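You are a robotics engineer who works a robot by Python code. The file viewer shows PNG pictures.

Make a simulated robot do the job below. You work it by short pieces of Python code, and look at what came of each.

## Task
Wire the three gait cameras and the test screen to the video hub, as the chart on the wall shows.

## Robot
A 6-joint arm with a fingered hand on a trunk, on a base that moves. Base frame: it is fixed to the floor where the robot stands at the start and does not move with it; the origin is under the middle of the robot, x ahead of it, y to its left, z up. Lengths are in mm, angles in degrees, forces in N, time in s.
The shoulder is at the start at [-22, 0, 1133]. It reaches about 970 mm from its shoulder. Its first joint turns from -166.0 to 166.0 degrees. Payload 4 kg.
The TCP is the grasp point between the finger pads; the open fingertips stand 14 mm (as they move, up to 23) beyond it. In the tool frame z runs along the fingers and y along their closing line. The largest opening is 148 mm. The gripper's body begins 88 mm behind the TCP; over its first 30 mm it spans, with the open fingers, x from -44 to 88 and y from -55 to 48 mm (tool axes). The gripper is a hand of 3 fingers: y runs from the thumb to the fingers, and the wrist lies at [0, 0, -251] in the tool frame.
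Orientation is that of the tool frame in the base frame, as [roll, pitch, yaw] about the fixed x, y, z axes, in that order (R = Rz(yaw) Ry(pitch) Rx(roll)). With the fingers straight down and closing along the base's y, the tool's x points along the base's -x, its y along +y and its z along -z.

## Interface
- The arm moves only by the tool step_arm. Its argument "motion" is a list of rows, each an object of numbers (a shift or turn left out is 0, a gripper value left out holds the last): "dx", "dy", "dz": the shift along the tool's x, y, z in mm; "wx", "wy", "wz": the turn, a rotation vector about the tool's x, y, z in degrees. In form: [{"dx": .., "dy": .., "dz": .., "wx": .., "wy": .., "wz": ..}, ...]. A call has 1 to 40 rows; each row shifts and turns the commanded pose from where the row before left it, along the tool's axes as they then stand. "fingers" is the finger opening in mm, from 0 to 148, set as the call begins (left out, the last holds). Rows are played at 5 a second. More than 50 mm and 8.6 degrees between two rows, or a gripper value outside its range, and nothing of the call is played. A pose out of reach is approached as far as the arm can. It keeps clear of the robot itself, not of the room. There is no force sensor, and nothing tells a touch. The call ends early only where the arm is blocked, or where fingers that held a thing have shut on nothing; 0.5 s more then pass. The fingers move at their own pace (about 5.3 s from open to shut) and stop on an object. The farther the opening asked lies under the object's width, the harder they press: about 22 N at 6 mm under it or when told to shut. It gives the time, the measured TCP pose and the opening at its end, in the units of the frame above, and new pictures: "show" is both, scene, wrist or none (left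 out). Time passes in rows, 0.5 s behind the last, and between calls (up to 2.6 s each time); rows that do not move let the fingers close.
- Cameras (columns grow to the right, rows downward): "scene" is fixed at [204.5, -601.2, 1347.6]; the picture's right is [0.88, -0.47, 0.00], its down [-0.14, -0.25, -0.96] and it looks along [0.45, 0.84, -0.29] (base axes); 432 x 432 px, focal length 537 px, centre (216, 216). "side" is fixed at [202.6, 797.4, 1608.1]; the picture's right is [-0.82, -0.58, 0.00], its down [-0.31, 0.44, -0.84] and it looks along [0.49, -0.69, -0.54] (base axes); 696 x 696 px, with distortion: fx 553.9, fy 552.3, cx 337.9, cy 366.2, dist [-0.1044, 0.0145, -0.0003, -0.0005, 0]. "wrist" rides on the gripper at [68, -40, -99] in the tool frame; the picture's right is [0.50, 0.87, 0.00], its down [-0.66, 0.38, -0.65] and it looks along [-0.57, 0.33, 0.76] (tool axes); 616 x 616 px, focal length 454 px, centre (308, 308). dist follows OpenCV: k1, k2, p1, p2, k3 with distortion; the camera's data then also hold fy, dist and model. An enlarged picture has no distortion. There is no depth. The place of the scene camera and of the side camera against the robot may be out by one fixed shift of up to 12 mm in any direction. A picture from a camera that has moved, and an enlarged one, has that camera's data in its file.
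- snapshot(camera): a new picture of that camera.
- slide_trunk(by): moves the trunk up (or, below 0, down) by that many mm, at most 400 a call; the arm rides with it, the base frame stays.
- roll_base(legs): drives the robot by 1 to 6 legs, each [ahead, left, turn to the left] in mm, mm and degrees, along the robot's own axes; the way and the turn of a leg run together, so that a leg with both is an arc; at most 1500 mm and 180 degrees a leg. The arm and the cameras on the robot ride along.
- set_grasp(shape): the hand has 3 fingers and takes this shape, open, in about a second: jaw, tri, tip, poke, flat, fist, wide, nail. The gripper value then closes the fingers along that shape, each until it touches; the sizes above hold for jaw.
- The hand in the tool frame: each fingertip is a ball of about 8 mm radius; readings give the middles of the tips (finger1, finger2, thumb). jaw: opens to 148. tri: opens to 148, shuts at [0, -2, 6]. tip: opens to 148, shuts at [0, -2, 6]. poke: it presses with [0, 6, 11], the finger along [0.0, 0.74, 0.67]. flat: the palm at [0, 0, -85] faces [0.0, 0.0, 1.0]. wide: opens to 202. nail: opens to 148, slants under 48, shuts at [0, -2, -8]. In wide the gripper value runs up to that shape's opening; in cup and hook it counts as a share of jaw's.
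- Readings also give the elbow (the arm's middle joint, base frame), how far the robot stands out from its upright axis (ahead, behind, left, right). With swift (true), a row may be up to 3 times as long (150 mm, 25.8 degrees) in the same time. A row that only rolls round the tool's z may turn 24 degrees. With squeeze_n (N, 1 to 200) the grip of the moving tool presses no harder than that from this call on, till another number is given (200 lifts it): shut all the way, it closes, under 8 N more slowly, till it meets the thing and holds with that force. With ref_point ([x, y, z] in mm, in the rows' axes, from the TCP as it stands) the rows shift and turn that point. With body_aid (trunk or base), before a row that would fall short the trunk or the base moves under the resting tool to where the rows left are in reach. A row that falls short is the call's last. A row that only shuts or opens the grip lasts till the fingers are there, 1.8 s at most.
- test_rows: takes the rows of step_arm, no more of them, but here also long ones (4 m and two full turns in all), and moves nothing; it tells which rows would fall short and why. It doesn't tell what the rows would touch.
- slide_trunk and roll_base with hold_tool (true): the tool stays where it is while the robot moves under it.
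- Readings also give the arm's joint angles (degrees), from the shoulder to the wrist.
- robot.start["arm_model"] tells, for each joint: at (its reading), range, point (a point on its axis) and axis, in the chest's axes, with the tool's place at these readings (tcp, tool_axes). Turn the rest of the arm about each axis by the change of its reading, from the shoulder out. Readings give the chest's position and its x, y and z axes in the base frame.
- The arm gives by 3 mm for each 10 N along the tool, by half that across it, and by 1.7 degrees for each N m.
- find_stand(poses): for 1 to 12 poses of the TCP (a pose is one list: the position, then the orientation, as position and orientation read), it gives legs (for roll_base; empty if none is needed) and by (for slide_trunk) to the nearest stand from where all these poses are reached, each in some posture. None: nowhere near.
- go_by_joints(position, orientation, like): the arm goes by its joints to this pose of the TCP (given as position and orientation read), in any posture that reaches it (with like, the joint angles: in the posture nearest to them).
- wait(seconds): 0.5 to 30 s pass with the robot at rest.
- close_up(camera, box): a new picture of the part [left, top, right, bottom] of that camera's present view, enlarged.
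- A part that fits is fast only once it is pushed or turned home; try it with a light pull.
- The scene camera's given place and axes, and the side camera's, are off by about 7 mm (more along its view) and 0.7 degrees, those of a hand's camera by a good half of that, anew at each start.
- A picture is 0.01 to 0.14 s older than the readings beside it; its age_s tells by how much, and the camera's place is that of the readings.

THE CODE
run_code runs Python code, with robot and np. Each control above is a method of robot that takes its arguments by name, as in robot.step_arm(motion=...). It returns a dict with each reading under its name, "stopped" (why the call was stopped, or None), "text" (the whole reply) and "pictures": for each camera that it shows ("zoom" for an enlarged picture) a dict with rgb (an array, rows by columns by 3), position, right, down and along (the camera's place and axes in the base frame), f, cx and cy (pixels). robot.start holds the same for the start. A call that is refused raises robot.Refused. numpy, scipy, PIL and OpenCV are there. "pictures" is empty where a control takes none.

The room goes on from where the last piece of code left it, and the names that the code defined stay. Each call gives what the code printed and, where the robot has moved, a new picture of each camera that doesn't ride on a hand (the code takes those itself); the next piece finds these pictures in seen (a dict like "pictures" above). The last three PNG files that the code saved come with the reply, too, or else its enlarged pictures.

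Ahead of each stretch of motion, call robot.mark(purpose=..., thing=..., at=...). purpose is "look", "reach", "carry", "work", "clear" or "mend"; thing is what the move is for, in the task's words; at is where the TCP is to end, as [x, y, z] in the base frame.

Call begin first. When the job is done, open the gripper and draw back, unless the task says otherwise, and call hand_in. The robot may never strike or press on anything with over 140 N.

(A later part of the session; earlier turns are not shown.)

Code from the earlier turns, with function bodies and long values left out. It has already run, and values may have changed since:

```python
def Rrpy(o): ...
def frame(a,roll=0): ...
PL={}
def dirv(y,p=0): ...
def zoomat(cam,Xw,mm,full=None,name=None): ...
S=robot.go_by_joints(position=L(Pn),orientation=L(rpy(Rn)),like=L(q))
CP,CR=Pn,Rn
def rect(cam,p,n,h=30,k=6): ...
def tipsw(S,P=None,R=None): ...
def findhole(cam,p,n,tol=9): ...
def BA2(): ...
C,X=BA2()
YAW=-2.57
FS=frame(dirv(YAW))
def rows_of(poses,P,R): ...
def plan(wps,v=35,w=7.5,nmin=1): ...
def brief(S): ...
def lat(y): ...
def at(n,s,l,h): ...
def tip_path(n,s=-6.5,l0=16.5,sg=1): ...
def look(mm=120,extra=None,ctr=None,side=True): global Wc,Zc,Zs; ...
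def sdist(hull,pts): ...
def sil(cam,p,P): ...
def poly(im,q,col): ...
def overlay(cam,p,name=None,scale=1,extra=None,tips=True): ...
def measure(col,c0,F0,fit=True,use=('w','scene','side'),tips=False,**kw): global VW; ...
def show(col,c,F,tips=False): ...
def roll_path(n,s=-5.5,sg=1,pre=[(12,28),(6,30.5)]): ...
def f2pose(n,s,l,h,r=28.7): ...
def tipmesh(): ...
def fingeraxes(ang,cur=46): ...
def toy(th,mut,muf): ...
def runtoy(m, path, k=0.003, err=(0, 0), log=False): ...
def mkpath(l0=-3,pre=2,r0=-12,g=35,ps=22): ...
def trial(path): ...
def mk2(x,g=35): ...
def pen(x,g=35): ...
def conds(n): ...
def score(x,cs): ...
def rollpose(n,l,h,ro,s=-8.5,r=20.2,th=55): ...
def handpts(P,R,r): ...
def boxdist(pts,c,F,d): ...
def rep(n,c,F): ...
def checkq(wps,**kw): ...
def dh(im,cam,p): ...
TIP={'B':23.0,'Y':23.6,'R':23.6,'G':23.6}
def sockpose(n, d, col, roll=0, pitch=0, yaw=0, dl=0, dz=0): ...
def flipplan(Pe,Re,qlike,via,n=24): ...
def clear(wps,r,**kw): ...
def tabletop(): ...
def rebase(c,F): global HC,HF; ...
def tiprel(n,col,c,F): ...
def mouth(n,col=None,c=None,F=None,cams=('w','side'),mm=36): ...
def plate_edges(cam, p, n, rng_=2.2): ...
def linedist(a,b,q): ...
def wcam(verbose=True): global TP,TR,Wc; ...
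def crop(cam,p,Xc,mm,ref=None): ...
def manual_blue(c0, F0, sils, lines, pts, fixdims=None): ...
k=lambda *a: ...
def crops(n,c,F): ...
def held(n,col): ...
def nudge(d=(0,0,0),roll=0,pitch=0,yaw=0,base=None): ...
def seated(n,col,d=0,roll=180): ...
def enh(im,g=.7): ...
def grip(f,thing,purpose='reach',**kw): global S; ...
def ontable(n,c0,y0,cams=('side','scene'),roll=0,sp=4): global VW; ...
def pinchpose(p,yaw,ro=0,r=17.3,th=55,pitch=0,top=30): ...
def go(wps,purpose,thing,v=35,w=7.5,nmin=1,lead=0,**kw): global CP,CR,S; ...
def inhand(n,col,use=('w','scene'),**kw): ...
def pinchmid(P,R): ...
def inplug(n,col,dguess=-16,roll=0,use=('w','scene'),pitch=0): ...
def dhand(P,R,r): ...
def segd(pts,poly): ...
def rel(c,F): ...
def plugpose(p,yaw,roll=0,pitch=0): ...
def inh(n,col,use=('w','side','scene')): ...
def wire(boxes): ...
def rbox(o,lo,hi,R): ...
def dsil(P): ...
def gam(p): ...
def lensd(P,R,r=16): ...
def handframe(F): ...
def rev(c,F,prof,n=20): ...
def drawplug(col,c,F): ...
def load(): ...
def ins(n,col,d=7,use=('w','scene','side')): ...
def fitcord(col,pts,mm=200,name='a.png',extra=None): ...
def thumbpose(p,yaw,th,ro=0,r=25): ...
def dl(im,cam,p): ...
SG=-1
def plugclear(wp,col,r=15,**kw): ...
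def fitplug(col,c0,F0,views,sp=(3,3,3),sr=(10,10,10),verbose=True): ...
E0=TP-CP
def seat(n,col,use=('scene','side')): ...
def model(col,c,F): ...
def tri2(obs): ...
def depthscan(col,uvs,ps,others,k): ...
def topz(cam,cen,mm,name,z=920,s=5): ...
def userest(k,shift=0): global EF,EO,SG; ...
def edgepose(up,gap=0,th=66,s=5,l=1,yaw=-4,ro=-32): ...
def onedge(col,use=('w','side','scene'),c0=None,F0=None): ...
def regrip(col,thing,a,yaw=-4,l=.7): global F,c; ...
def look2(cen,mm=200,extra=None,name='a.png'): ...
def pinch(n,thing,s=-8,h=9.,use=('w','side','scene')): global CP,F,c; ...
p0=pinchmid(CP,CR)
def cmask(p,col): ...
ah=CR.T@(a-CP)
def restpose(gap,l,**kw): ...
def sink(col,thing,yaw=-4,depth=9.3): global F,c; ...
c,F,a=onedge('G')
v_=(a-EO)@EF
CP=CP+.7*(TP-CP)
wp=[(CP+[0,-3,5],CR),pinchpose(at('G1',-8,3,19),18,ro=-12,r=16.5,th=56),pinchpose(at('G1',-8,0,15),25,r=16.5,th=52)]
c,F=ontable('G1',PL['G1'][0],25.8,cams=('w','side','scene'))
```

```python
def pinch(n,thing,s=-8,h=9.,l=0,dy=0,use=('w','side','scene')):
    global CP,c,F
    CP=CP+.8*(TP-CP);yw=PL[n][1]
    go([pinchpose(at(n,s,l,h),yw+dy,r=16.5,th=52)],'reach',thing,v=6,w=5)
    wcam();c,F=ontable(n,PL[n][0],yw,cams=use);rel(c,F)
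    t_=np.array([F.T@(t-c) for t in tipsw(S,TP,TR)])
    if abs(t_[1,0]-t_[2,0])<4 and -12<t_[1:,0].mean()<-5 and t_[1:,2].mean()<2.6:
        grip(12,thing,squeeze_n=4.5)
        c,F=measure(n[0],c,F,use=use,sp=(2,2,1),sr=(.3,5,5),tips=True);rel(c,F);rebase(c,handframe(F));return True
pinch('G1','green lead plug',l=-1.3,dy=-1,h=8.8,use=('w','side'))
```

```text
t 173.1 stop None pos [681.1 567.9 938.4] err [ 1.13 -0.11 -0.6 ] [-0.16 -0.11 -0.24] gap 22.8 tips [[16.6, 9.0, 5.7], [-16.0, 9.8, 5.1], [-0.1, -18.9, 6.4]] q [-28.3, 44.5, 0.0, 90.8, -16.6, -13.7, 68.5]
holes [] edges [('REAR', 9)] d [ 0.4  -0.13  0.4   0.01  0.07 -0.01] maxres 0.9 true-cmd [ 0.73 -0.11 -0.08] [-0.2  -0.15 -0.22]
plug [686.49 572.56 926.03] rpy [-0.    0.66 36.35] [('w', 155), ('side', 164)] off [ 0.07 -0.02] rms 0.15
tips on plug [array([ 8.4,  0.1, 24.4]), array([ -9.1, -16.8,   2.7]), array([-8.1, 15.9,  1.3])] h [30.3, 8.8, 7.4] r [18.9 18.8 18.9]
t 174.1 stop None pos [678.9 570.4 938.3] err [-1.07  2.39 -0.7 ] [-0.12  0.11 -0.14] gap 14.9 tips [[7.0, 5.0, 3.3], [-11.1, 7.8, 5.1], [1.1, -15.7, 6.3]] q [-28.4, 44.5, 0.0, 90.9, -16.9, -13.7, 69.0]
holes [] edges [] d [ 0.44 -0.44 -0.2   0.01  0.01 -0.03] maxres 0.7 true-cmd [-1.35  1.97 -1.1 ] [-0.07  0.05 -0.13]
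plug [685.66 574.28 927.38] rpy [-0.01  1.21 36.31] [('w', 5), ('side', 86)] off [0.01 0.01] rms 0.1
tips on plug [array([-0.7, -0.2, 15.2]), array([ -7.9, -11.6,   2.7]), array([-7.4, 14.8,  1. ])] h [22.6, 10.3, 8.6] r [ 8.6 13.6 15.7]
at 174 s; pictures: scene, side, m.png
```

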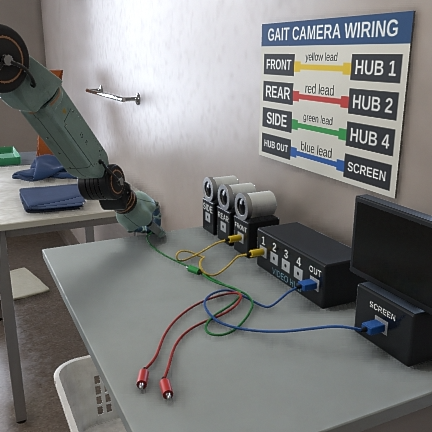

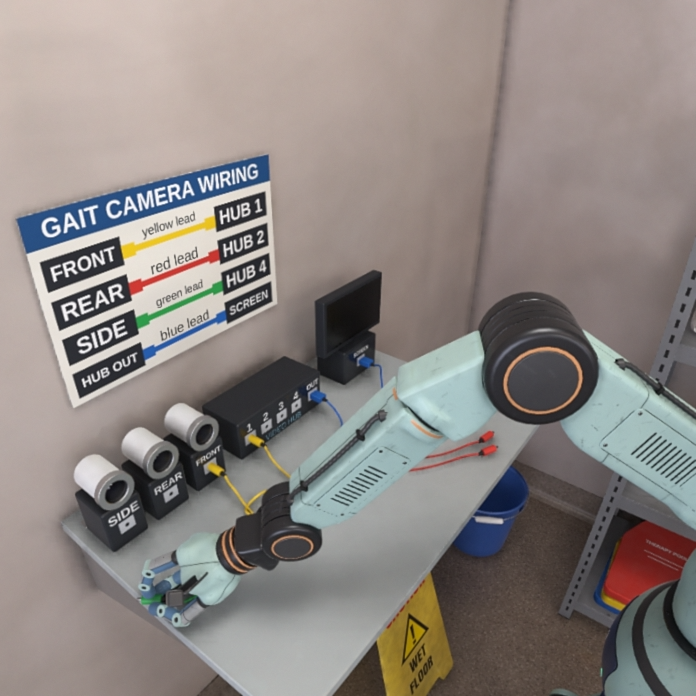

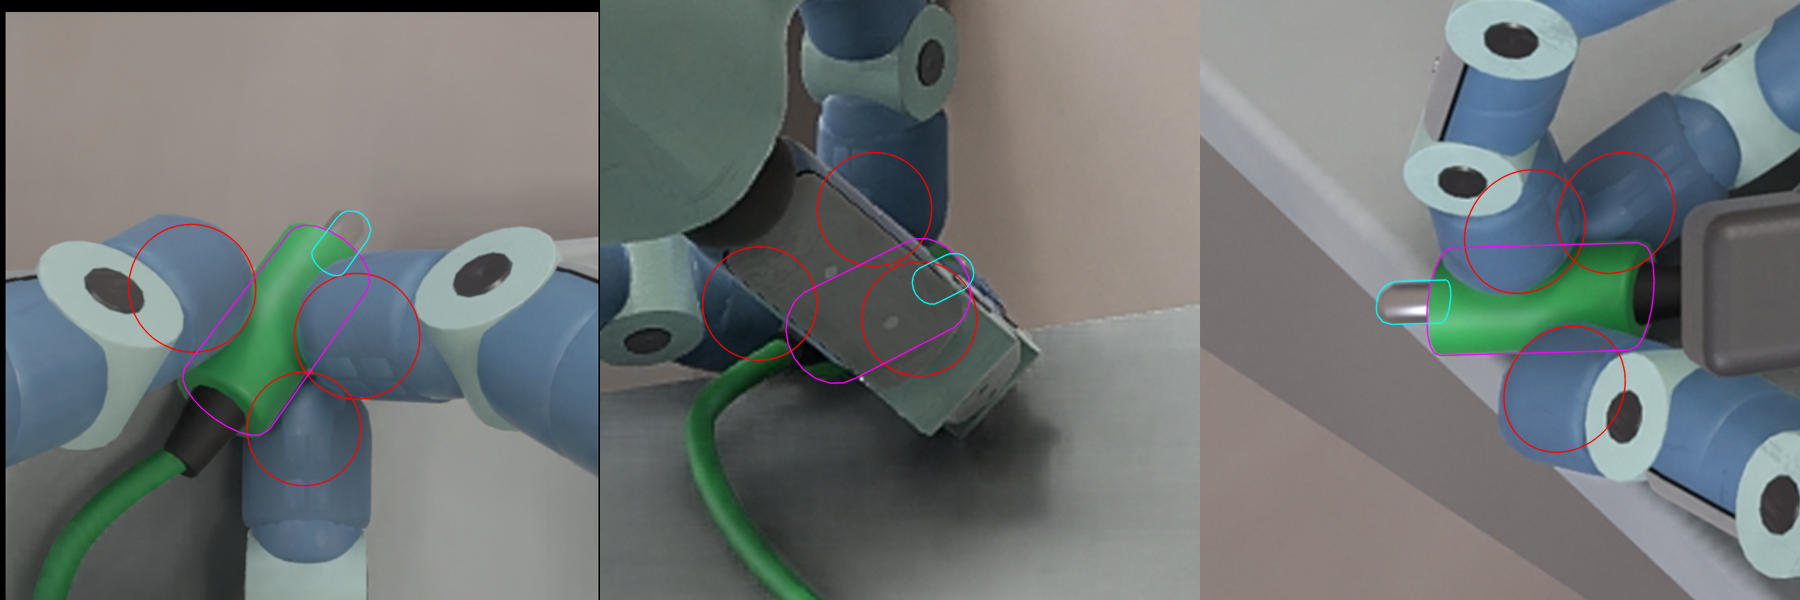

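```python
m=pinchmid(TP,TR);a=c+F[:,0]*((m-c)@F[:,0]);ah=TR.T@(a-TP);CP=CP+np.array([-.5,1.,0])
userest('tabL',-10)
def sink(col,thing,a,yaw=-4,depth=9.5,l=.5):
    global c,F
    Fh=EF@Rrpy([-32*SG,0,yaw*SG]);fix=(EO+EF@[6,l*SG,7]-a)@EF*[0,1,1]
    go([(CP+EF@fix-depth*Fh[:,2],CR)],'reach',thing,v=4,fingers=17.5)
    F0=EF@Rrpy([-32*SG,0,-3*SG]);c,F,a=onedge(col,c0=EO+EF@[((a-EO)@EF)[0],-SG,7]+9*F0[:,0],F0=F0)
    t_=np.array([F.T@(t-c) for t in tipsw(S,TP,TR)])
    if t_[1:,2].mean()<-3 and -13<t_[1:,0].mean()<-5 and abs(t_[1,0]-t_[2,0])<6:
        grip(6,thing,squeeze_n=22);c,F,a=onedge(col,c0=c,F0=F);return True
go([(CP+[0,0,5],CR),restpose(6,-4,ro=-24,th=62,yaw=3),restpose(0,0,yaw=-5)],'carry','green lead plug',v=10,w=7.5)
c,F,a=onedge('G');v_=(a-EO)@EF
if abs(v_[1]-.5)<2.5 and v_[2]<9: sink('G','green lead plug',a,yaw=-5)
```

```text
t 176.9 stop None pos [678.7 586.1 934.5] err [ 0.02 -1.94 -0.34] [-0.03  0.05 -0.15] gap 13.8 tips [[9.0, 4.3, 4.4], [-11.5, 9.0, 6.5], [-0.6, -13.0, 6.2]] q [-47.6, 65.3, 0.0, 62.1, 87.6, -64.3, -26.3]
holes ['SIDE'] edges [('SIDE', 36), ('FRONT', 21), ('H1', 21), ('H2', 9), ('H3', 18), ('H4', 18), ('OUT', 8)] d [ 0.09 -1.01  0.49 -0.07  0.08 -0.13] maxres 1.7 true-cmd [-0.33 -2.12 -0.46] [ 0.    0.02 -0.13]
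plug [687.7  580.15 927.78] rpy [-32.72  -4.12   1.36] [('w', 57), ('scene', 74), ('side', 59)] off [-0.02  0.04  0.01] rms 0.18
tips on plug [array([ 0.4,  1.9, 15.3]), array([ -7.4, -12.5,   2. ]), array([-6.2, 11.9, -0.6])] h [20.2, 15.1, 1.0] r [10.  14.6 13. ]
axis at pinch vs edge [ 6.03 -1.87  7.29] angles [-29.34  -4.12   3.93] tips vs edge [array([11.7,  7.7, 20.2]), array([  5.5, -11.9,  15.1]), array([6.4, 8.2, 1. ])] theta 57.7
t 178.1 stop None pos [678.5 585.  927.4] err [ 0.37 -0.42  0.91] [ 0.05 -0.21 -0.03] gap 18.5 tips [[11.9, 8.0, 4.6], [-14.2, 11.1, 6.1], [-0.2, -16.1, 6.0]] q [-47.5, 66.0, 0.0, 62.1, 87.0, -64.3, -25.5]
holes ['SIDE'] edges [('SIDE', 36), ('FRONT', 21), ('H1', 18), ('H2', 9), ('H3', 18), ('H4', 18), ('OUT', 8)] d [ 0.81 -0.58  0.46  0.01  0.1  -0.07] maxres 1.3 true-cmd [-0.07 -0.57  0.83] [-0.   -0.29  0.01]
plug [688.38 580.91 926.83] rpy [-32.01  -0.24   3.19] [('w', 144), ('scene', 80), ('side', 109)] off [-0.02  0.02  0.02] rms 0.17
tips on plug [array([ 0.7,  2. , 12.9]), array([-10.8, -13.8,  -4.8]), array([-6.8, 16.3, -8.7])] h [17.4, 8.8, -8.4] r [14.3 18.  16.1]
axis at pinch vs edge [ 4.71 -1.5   6.79] angles [-27.35  -0.24   5.76] tips vs edge [array([13.3,  7.1, 17.4]), array([  4.1, -16.1,   8.8]), array([ 5.7,  9.1, -8.4])] theta 60.3
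t 179.1 stop None pos [678.1 585.2 927.9] err [-0.03 -0.22  1.41] [ 0.09 -0.34 -0.07] gap 16.8 tips [[12.2, 6.0, 3.8], [-11.2, 8.1, 4.3], [0.4, -10.7, 3.3]] q [-47.4, 66.0, 0.0, 62.0, 86.8, -64.3, -25.4]
holes ['SIDE'] edges [('SIDE', 36), ('FRONT', 21), ('H1', 21), ('H2', 9), ('H3', 17), ('H4', 18), ('OUT', 9)] d [-0.02  0.36  1.1  -0.03  0.09 -0.07] maxres 1.8 true-cmd [ 0.82 -0.46  1.42] [ 0.04 -0.31 -0.01]
plug [689.01 581.06 927.85] rpy [-27.56   4.38  -3.71] [('w', 61), ('scene', 104), ('side', 63)] off [-0.07 -0.12 -0.14] rms 0.14
tips on plug [array([-1.6,  3.6, 12.1]), array([-9.7, -9.8, -5.4]), array([-8.1, 12.2, -5.3])] h [16.7, 8.7, -2.1] r [13.6 13.8 10.7]
axis at pinch vs edge [ 5.19 -0.26  8.53] angles [-29.48   4.38  -1.14] tips vs edge [array([13.3,  8.7, 16.7]), array([  4.2, -11.4,   8.7]), array([ 5.3,  7.8, -2.1])] theta 67.9
at 179 s; pictures: scene, side, m.png
```

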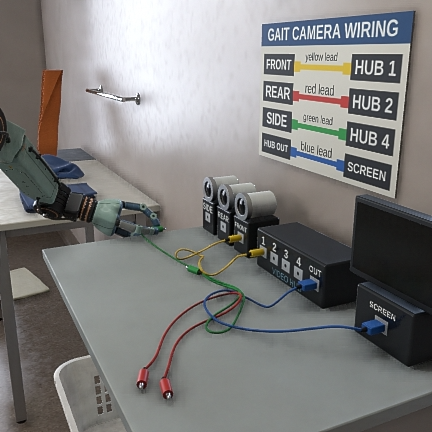

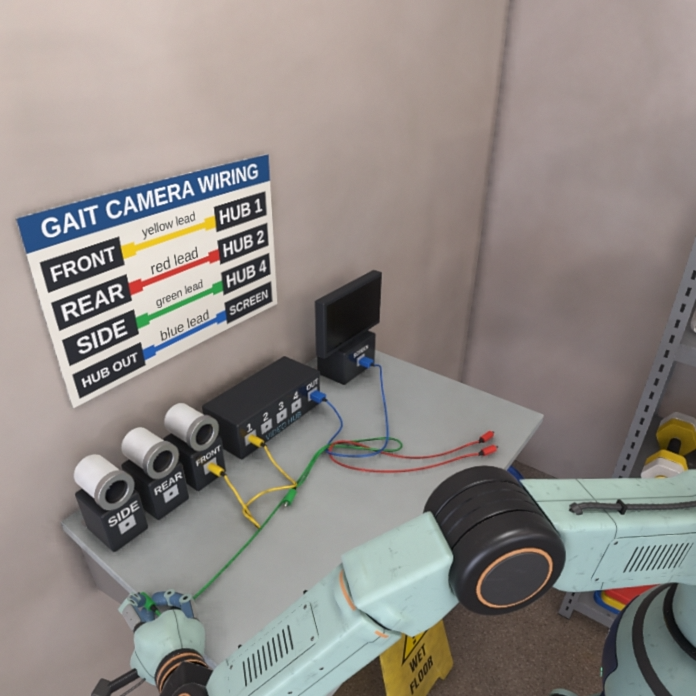

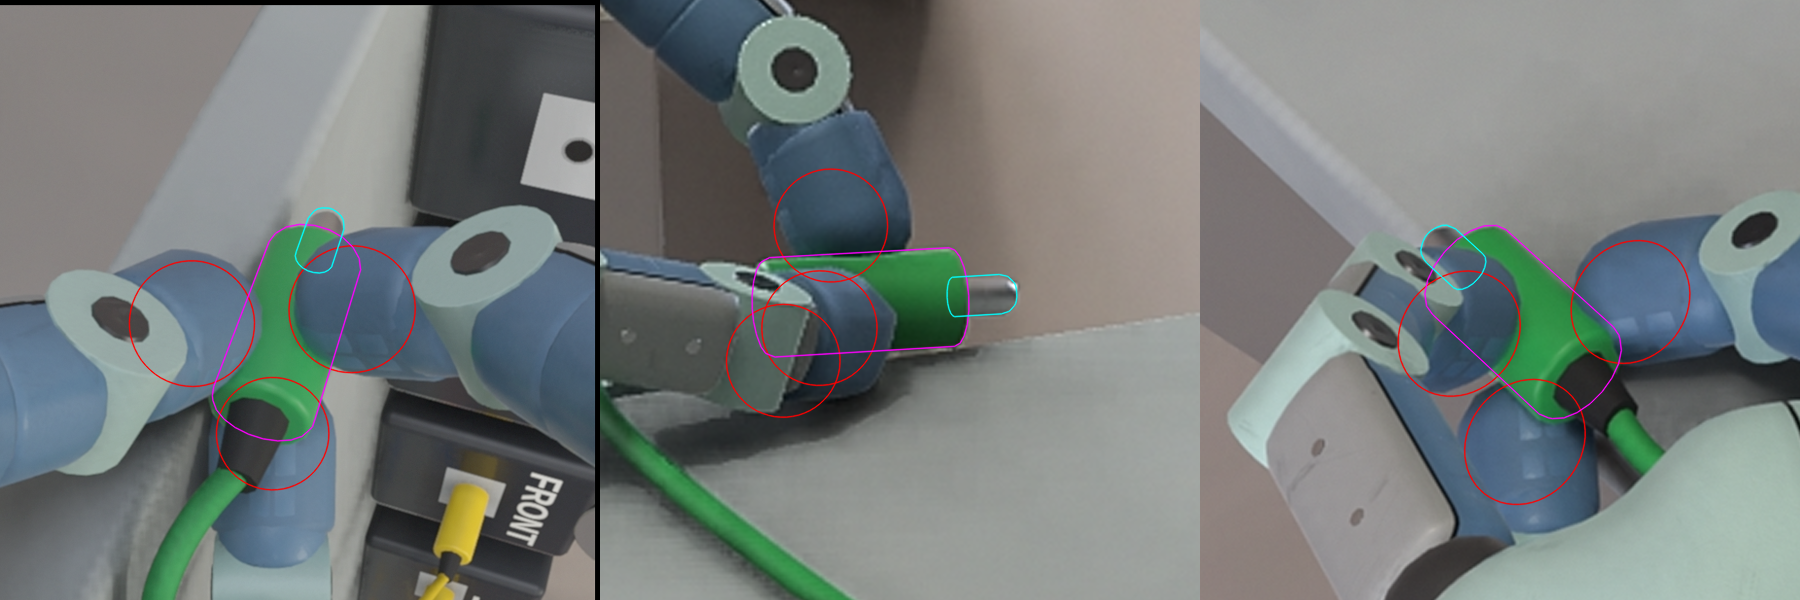

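```python
CP=CP+.5*(TP-CP);rebase(c,F);UH=(EF@Rrpy([-32,0,-5]))[:,2]
wp=[(CP+10*UH+FS@[3,0,0],CR),plugpose(c+FS@[35,-12,30],YAW,-18),sockpose('SIDE',-14,'G',dl=4,dz=1,roll=-2),sockpose('SIDE',-4,'G')]
checkq(wp,v=16)
go(wp,'carry','green lead plug',v=16)
c,F=inh('SIDE','G')
```

```text
n 9 q end [-36.  58.  70.  73. -46.   7.] min [-48.  58.  60.  73. -64. -28.] max [-36.  66.  71.  88. -46.   7.] min|J6| 46.0
t 181.3 stop None pos [759.4 525.9 959.8] err [-1.95 -1.03 -0.55] [ 0.02 -0.08 -0.1 ] gap 15.2 tips [[12.2, 6.0, 3.8], [-11.2, 8.1, 4.3], [0.4, -10.9, 4.3]] q [-36.4, 57.6, 0.0, 70.6, 72.2, -45.9, 8.1]
holes ['SIDE', 'REAR'] edges [('SIDE', 24), ('REAR', 36), ('FRONT', 9), ('H1', 4)] d [-0.06  0.45  0.58 -0.05  0.1  -0.01] maxres 2.2 true-cmd [-0.62 -1.34 -0.6 ] [ 0.06 -0.1   0.05]
plug [770.87 522.5  957.85] rpy [ 0.02  1.89 -1.97] [('w', 63), ('scene', 66), ('side', 9)] off [0.09 0.   0.14] rms 0.21
tip in socket frame [-4.95 -0.04 -2.84] centre [-28.13  -0.28  -2.08] angles [0.02 1.89 0.6 ]
[array([-2. ,  3.1, 13. ]), array([ -9.6, -10.3,  -4.8]), array([-7. , 11.9, -5. ])]
at 181 s; pictures: scene, side, m.png, t.png
```

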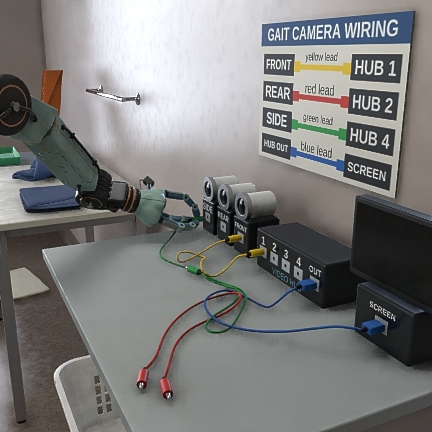

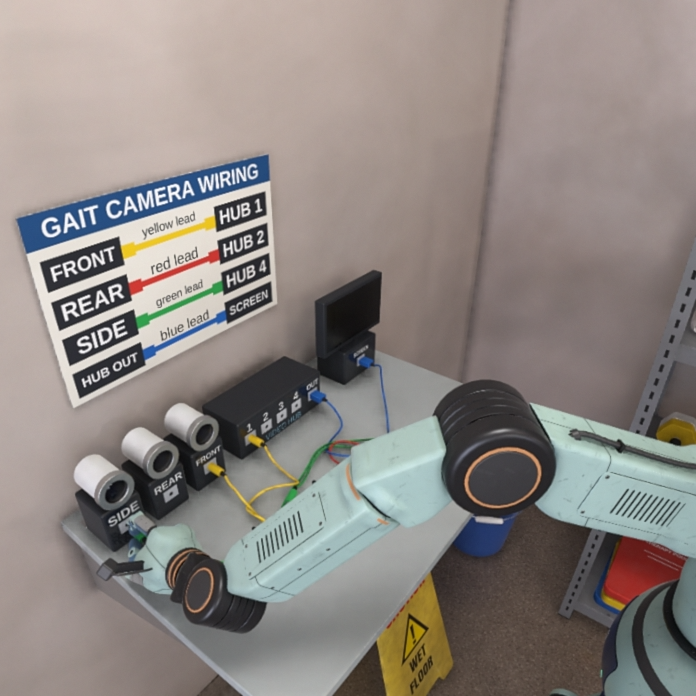

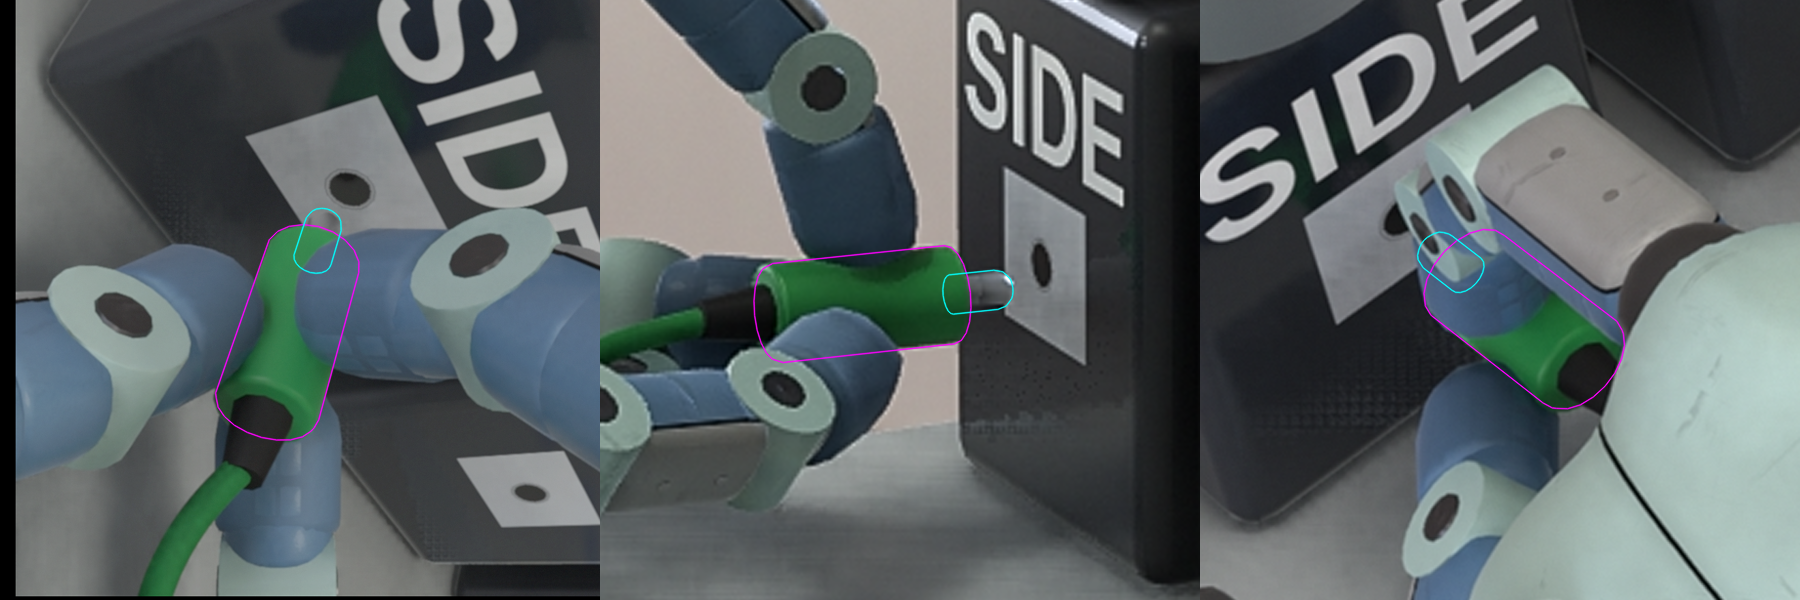

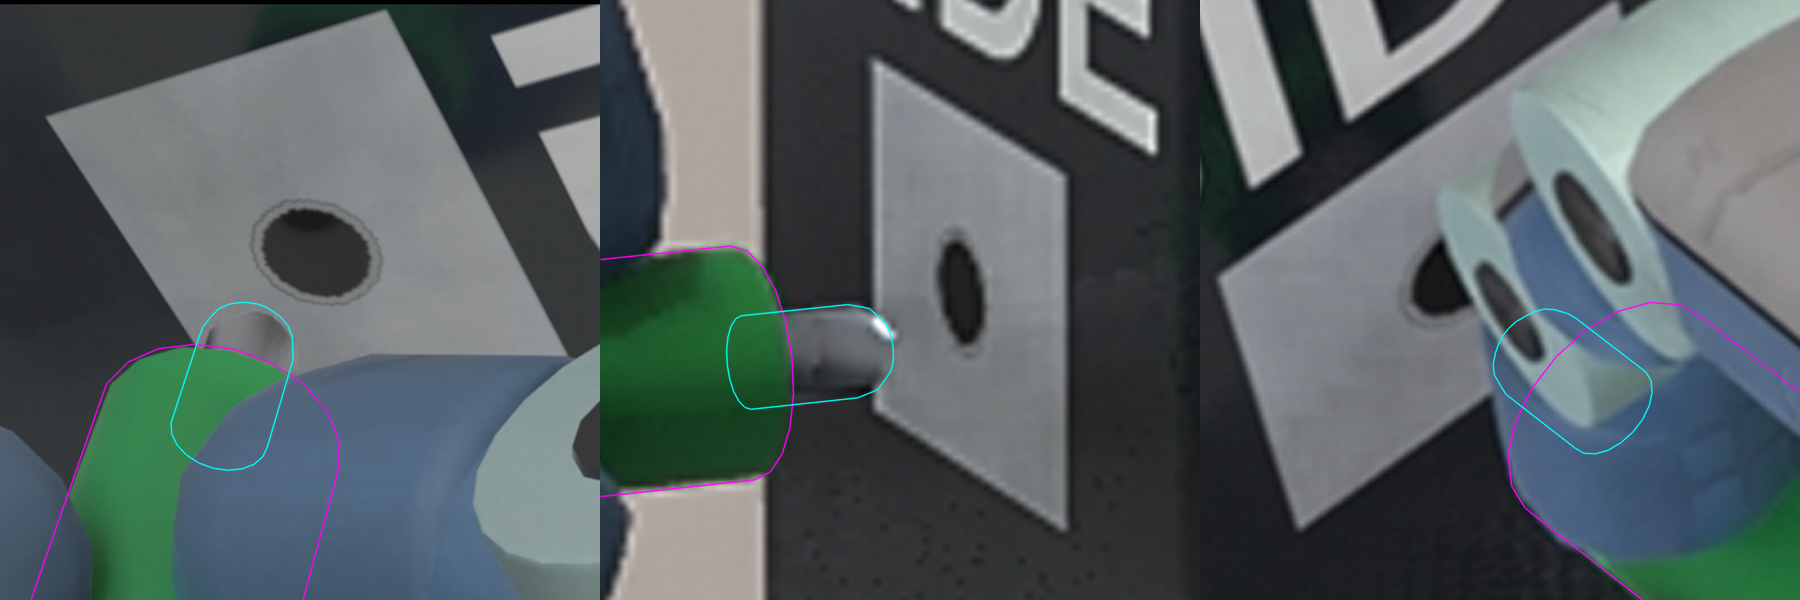

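```python
def start_in(n,col,thing,dz=0,dl=0):
    global c,F,E0
    rebase(c,handframe(F));E0=TP-CP
    go([sockpose(n,-2,col,dz=dz,dl=dl),sockpose(n,2,col,dz=dz,dl=dl)],'work',thing,v=3,w=3)
    c,F=inh(n,col);load();mouth(n,cams=('w','scene','side'),mm=26)
start_in('SIDE','G','green lead plug',dz=-.3)
```

```text
t 182.3 stop None pos [765.7 526.8 962.2] err [-2.56 -0.22  0.4 ] [ 0.03 -0.01  0.16] gap 15.3 tips [[11.3, 6.5, 3.8], [-12.1, 7.4, 3.7], [0.4, -10.9, 4.3]] q [-36.4, 59.2, 0.0, 68.4, 71.3, -47.4, 8.3]
holes ['REAR'] edges [('SIDE', 15), ('REAR', 36), ('FRONT', 21), ('H1', 3)] d [ 1.   -0.92  0.32  0.14  0.03  0.02] maxres 2.1 true-cmd [-1.3  -0.1  -0.22] [-0.02 -0.17  0.15]
plug [777.03 523.35 959.82] rpy [-0.   -0.72 -3.36] [('w', 61), ('scene', 79), ('side', 5)] off [0.13 0.18 0.02] rms 0.22
tip in socket frame [1.19 0.52 0.18] centre [-22.01   0.84  -0.11] angles [-0.   -0.72 -0.79]
[array([-2.1,  2.7, 12.7]), array([-10.4,  -9.8,  -5.2]), array([-7.2, 12.1, -4.8])]
arm deflection (socket frame) [-0.74  1.21  0.38] plug moved in hand [-0.07 -0.37 -0.2 ]
at 182 s; pictures: scene, side, m.png, t.png
```

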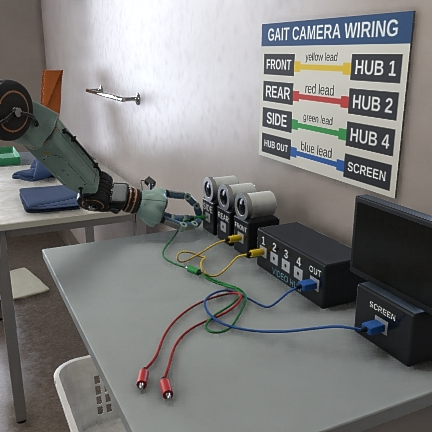

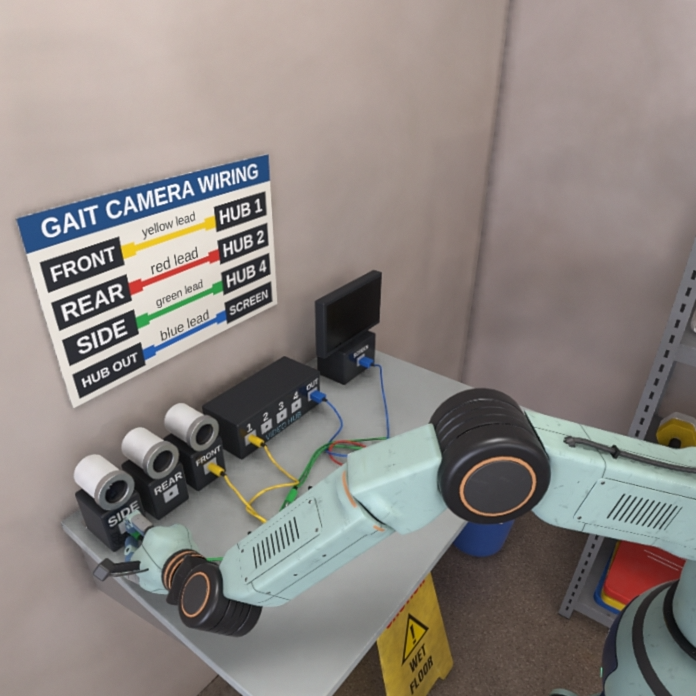

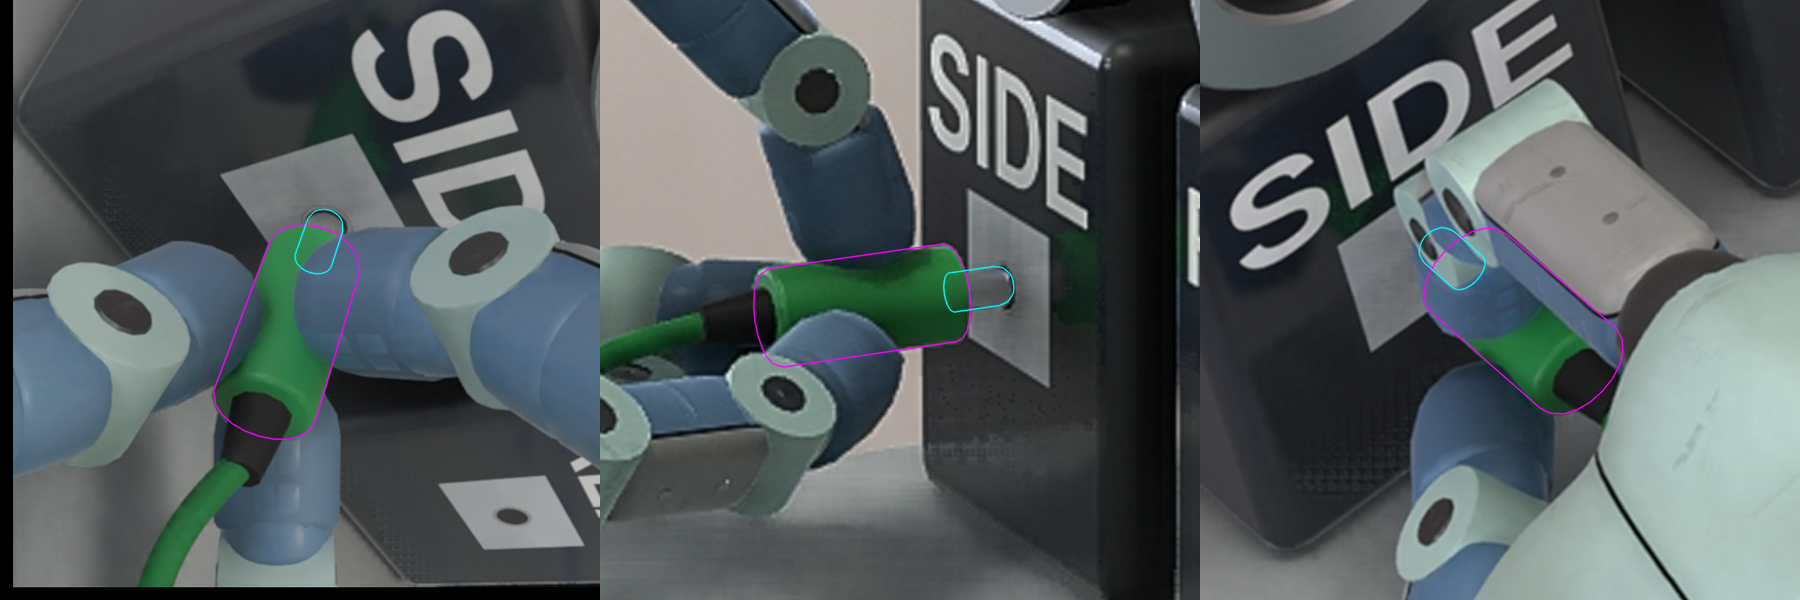

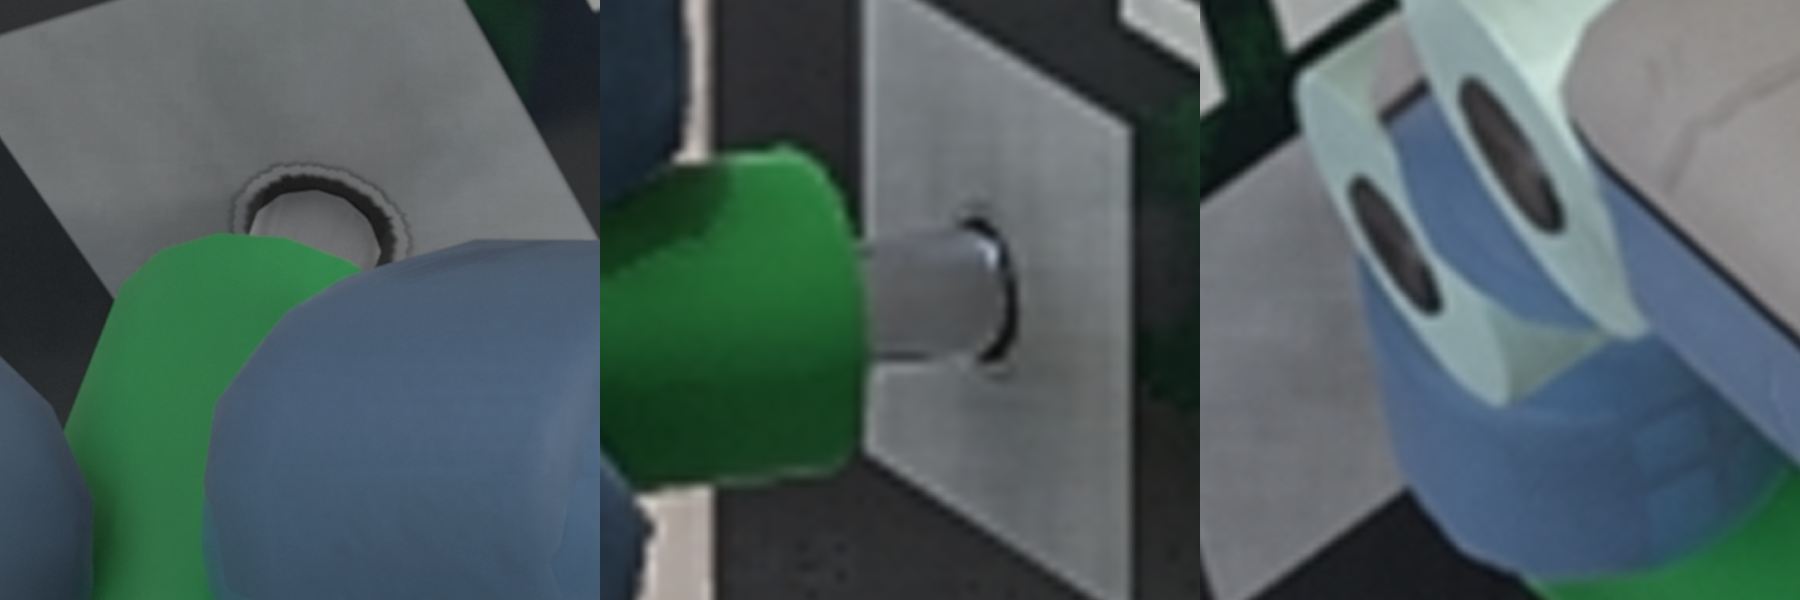

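```python
def push_home(n,col,thing,use=('w','scene','side')):
    global c,F
    v=(c+TIP[col]*F[:,0]-X[n])@FS;r_=(c-8*F[:,0]-X[n])@FS;D=15-v[0]
    go([nudge((2.5,-r_[1],-r_[2])),nudge((D,-r_[1],-r_[2]-1.1))],'work',thing,v=2.5)
    c,F=ins(n,col,9,use);load();d=((c-X[n])@FS)[0]
    if d>-14.3:
        go([nudge((-6.6,0,1.1))],'work',thing,v=3);c,F=ins(n,col,9.3,use);load()
push_home('SIDE','G','green lead plug',('w','scene'))
p=zoomat('scene',np.array([660,230,935.]),300);overlay('scene',p,'a.png',2.2,None,False);
```

```text
t 183.9 stop None pos [775.7 525.5 963.3] err [-6.32  0.05  2.39] [-0.08 -0.16  0.12] gap 17.5 tips [[11.4, 4.5, 2.5], [-11.9, 7.1, 3.0], [-0.2, -10.5, 3.1]] q [-35.7, 60.3, 0.0, 65.9, 71.9, -46.4, 6.8]
holes ['REAR'] edges [('SIDE', 10), ('REAR', 36), ('FRONT', 22)] d [ 1.55 -0.22  0.59  0.05  0.08  0.02] maxres 2.6 true-cmd [-5.33  0.3   1.39] [-0.08 -0.26  0.19]
plug [784.59 522.74 960.63] rpy [-0.03  2.86 -3.56] [('w', 25), ('scene', 22)] off [ 0.04 -0.  ] rms 0.11
tip in socket frame [ 8.73  0.17 -0.46] centre [-14.43   0.57   0.7 ] angles [-0.03  2.86 -0.99]
tips on plug [array([-2. ,  4.1, 12.1]), array([-8.4, -9.9, -5.6]), array([-6. , 11.1, -5.1])] h [52.8, 35.4, 35.8] r [12.3 13.9 10.5]
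arm deflection (socket frame) [-4.78  1.43  1.99] plug moved in hand [-2.27  0.1  -0.11]
at 184 s; pictures: scene, side, m.png, t.png, a.png
```

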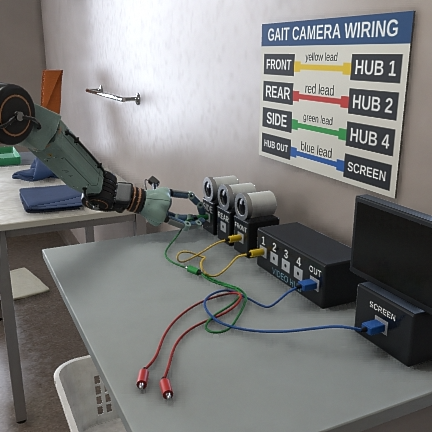

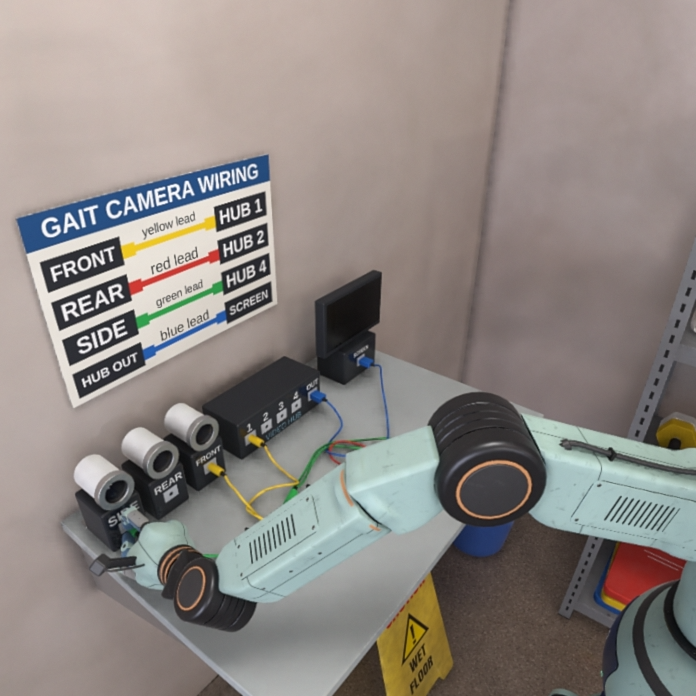

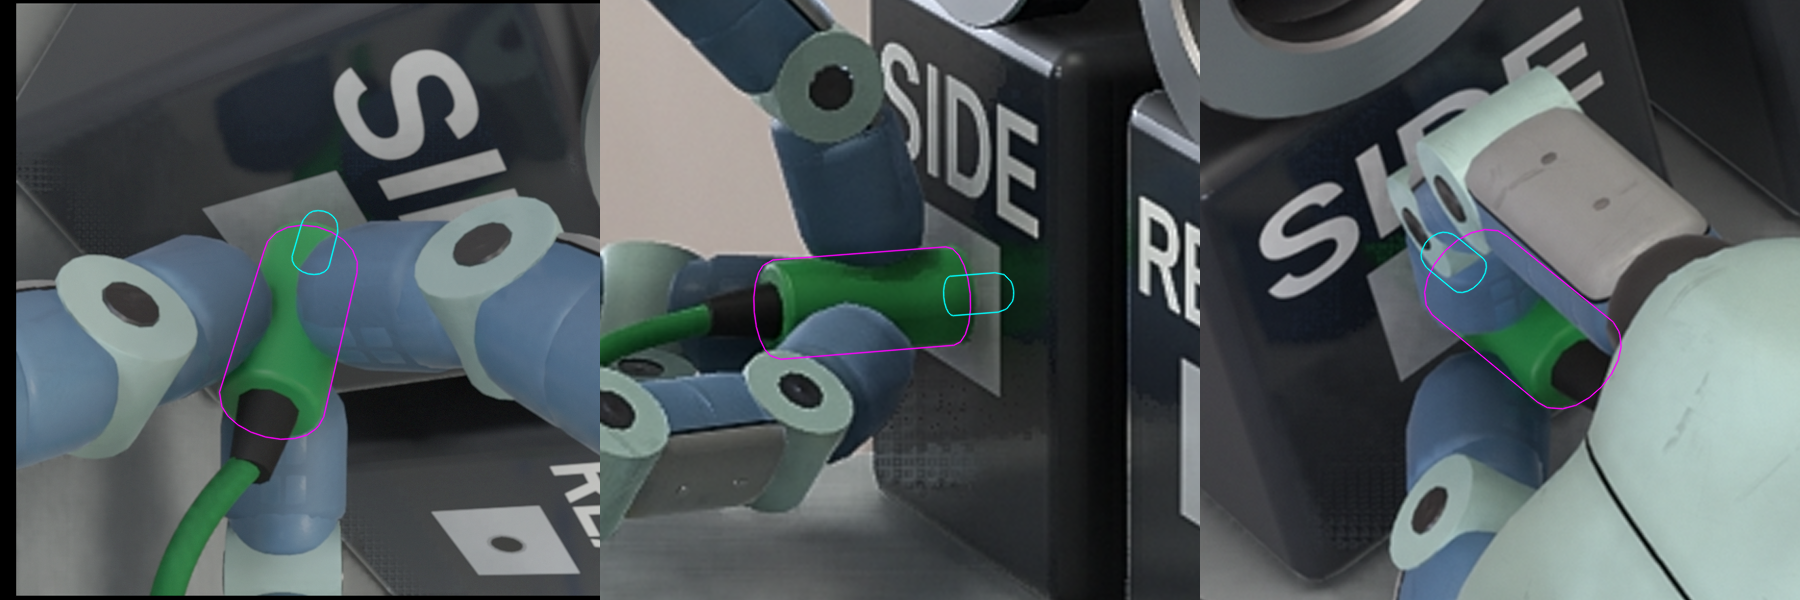

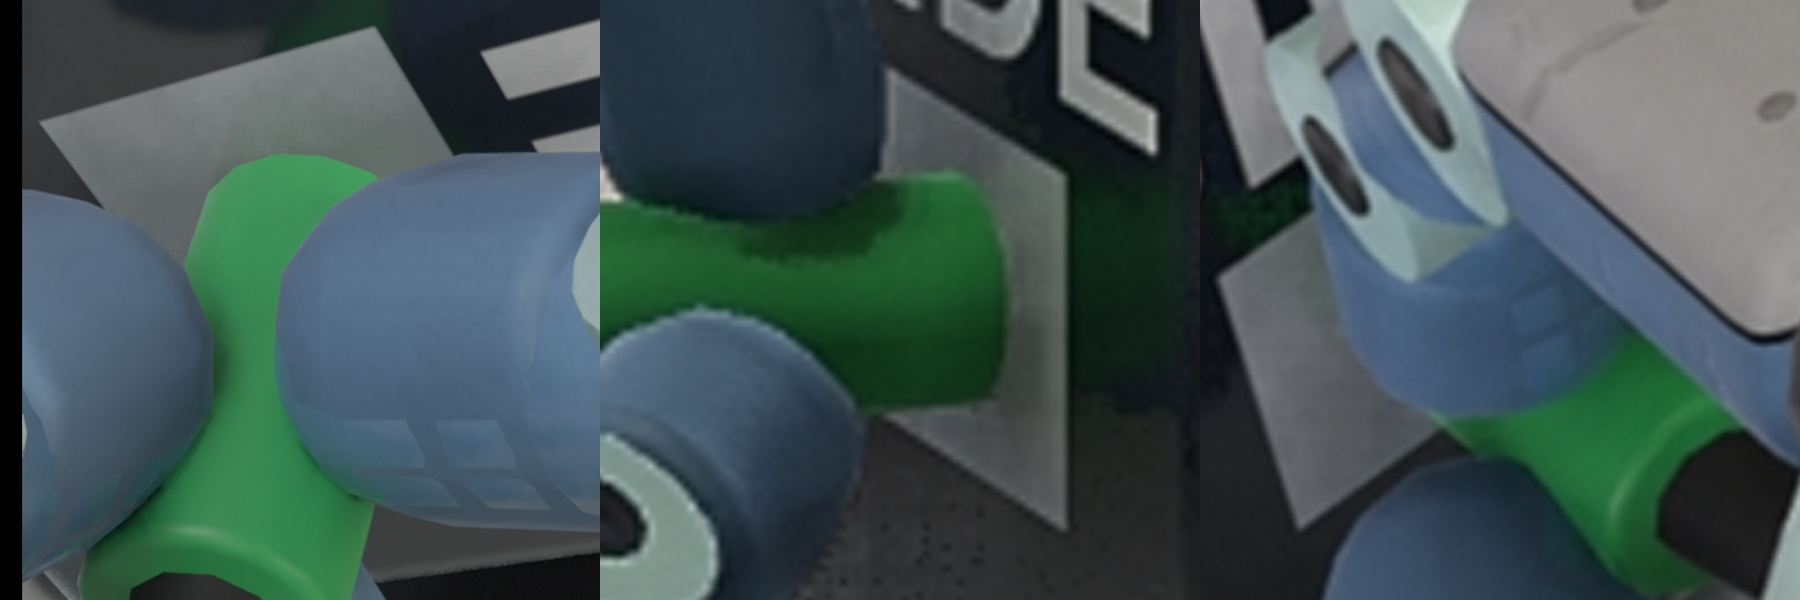

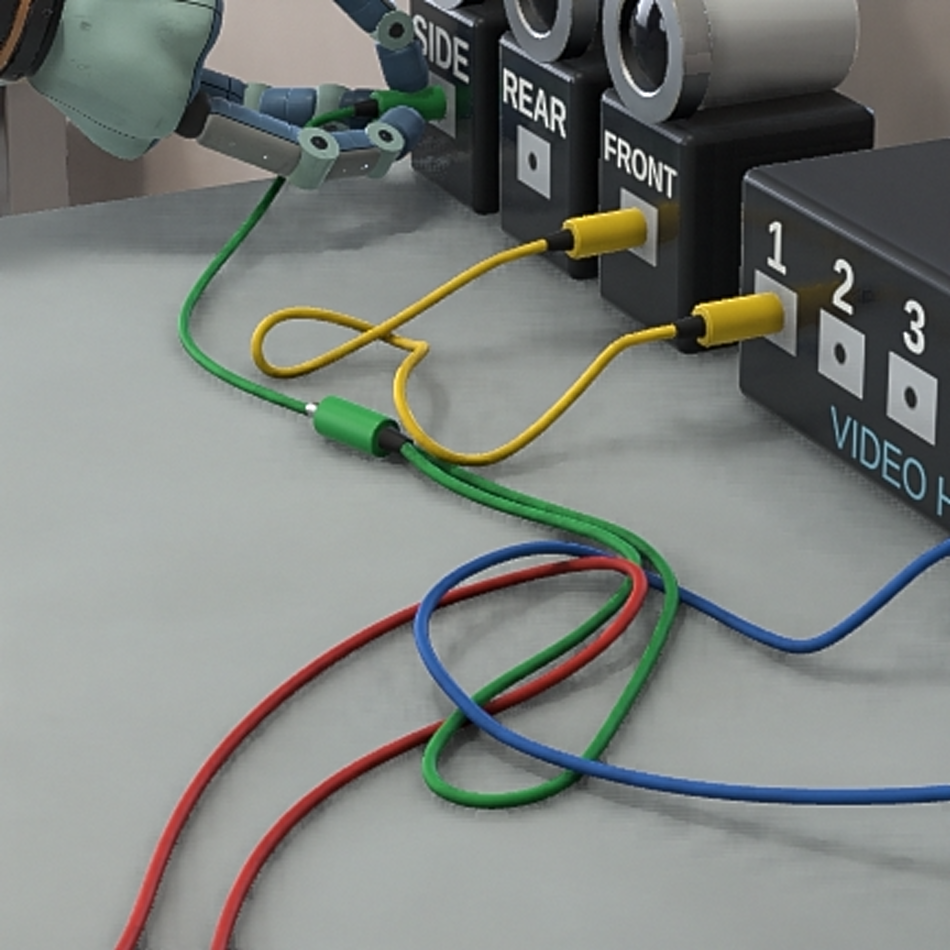

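```python
go([nudge((2,0,-.8)),nudge((-7,0,.8))],'work','green lead plug',v=2.5)
c,F=ins('SIDE','G',9.3,('w','scene'));load()
c2,F2=ontable('G2',PL['G2'][0],PL['G2'][1],cams=('scene',));print(PL['G2'])
```

```text
t 186.0 stop None pos [774.8 524.6 961.4] err [-0.22 -1.16 -0.31] [ 0.12 -0.39  0.04] gap 17.3 tips [[11.8, 5.0, 3.7], [-12.3, 8.1, 4.2], [0.8, -10.7, 4.1]] q [-35.9, 60.2, 0.0, 66.3, 71.6, -46.7, 7.4]
holes ['REAR'] edges [('SIDE', 13), ('REAR', 36), ('FRONT', 20)] d [-0.38 -0.84  0.51  0.14  0.06  0.05] maxres 2.0 true-cmd [ 0.96 -0.27 -0.25] [ 0.04 -0.37  0.13]
plug [784.99 522.33 960.01] rpy [-0.    0.42 -2.5 ] [('w', 27), ('scene', 30)] off [0.05 0.  ] rms 0.11
tip in socket frame [ 9.19  0.2  -0.09] centre [-14.01   0.18   0.08] angles [-0.    0.42  0.07]
tips on plug [array([-1.3,  3.9, 12.1]), array([ -8.9, -10.8,  -5.7]), array([-5.8, 11.9, -4.7])] h [52.1, 34.3, 35.3] r [12.8 14.7 10.7]
arm deflection (socket frame) [1.53 1.13 0.35] plug moved in hand [-1.15 -0.01  0.11]
plug [653.77 302.08 927.01] rpy [ -0.    -0.53 108.19] [('scene', 88)] off [0.12] rms 0.12
(array([653.77, 302.08, 927.01]), 108.1874723222557)
at 186 s; pictures: scene, side, t.png, m.png
```

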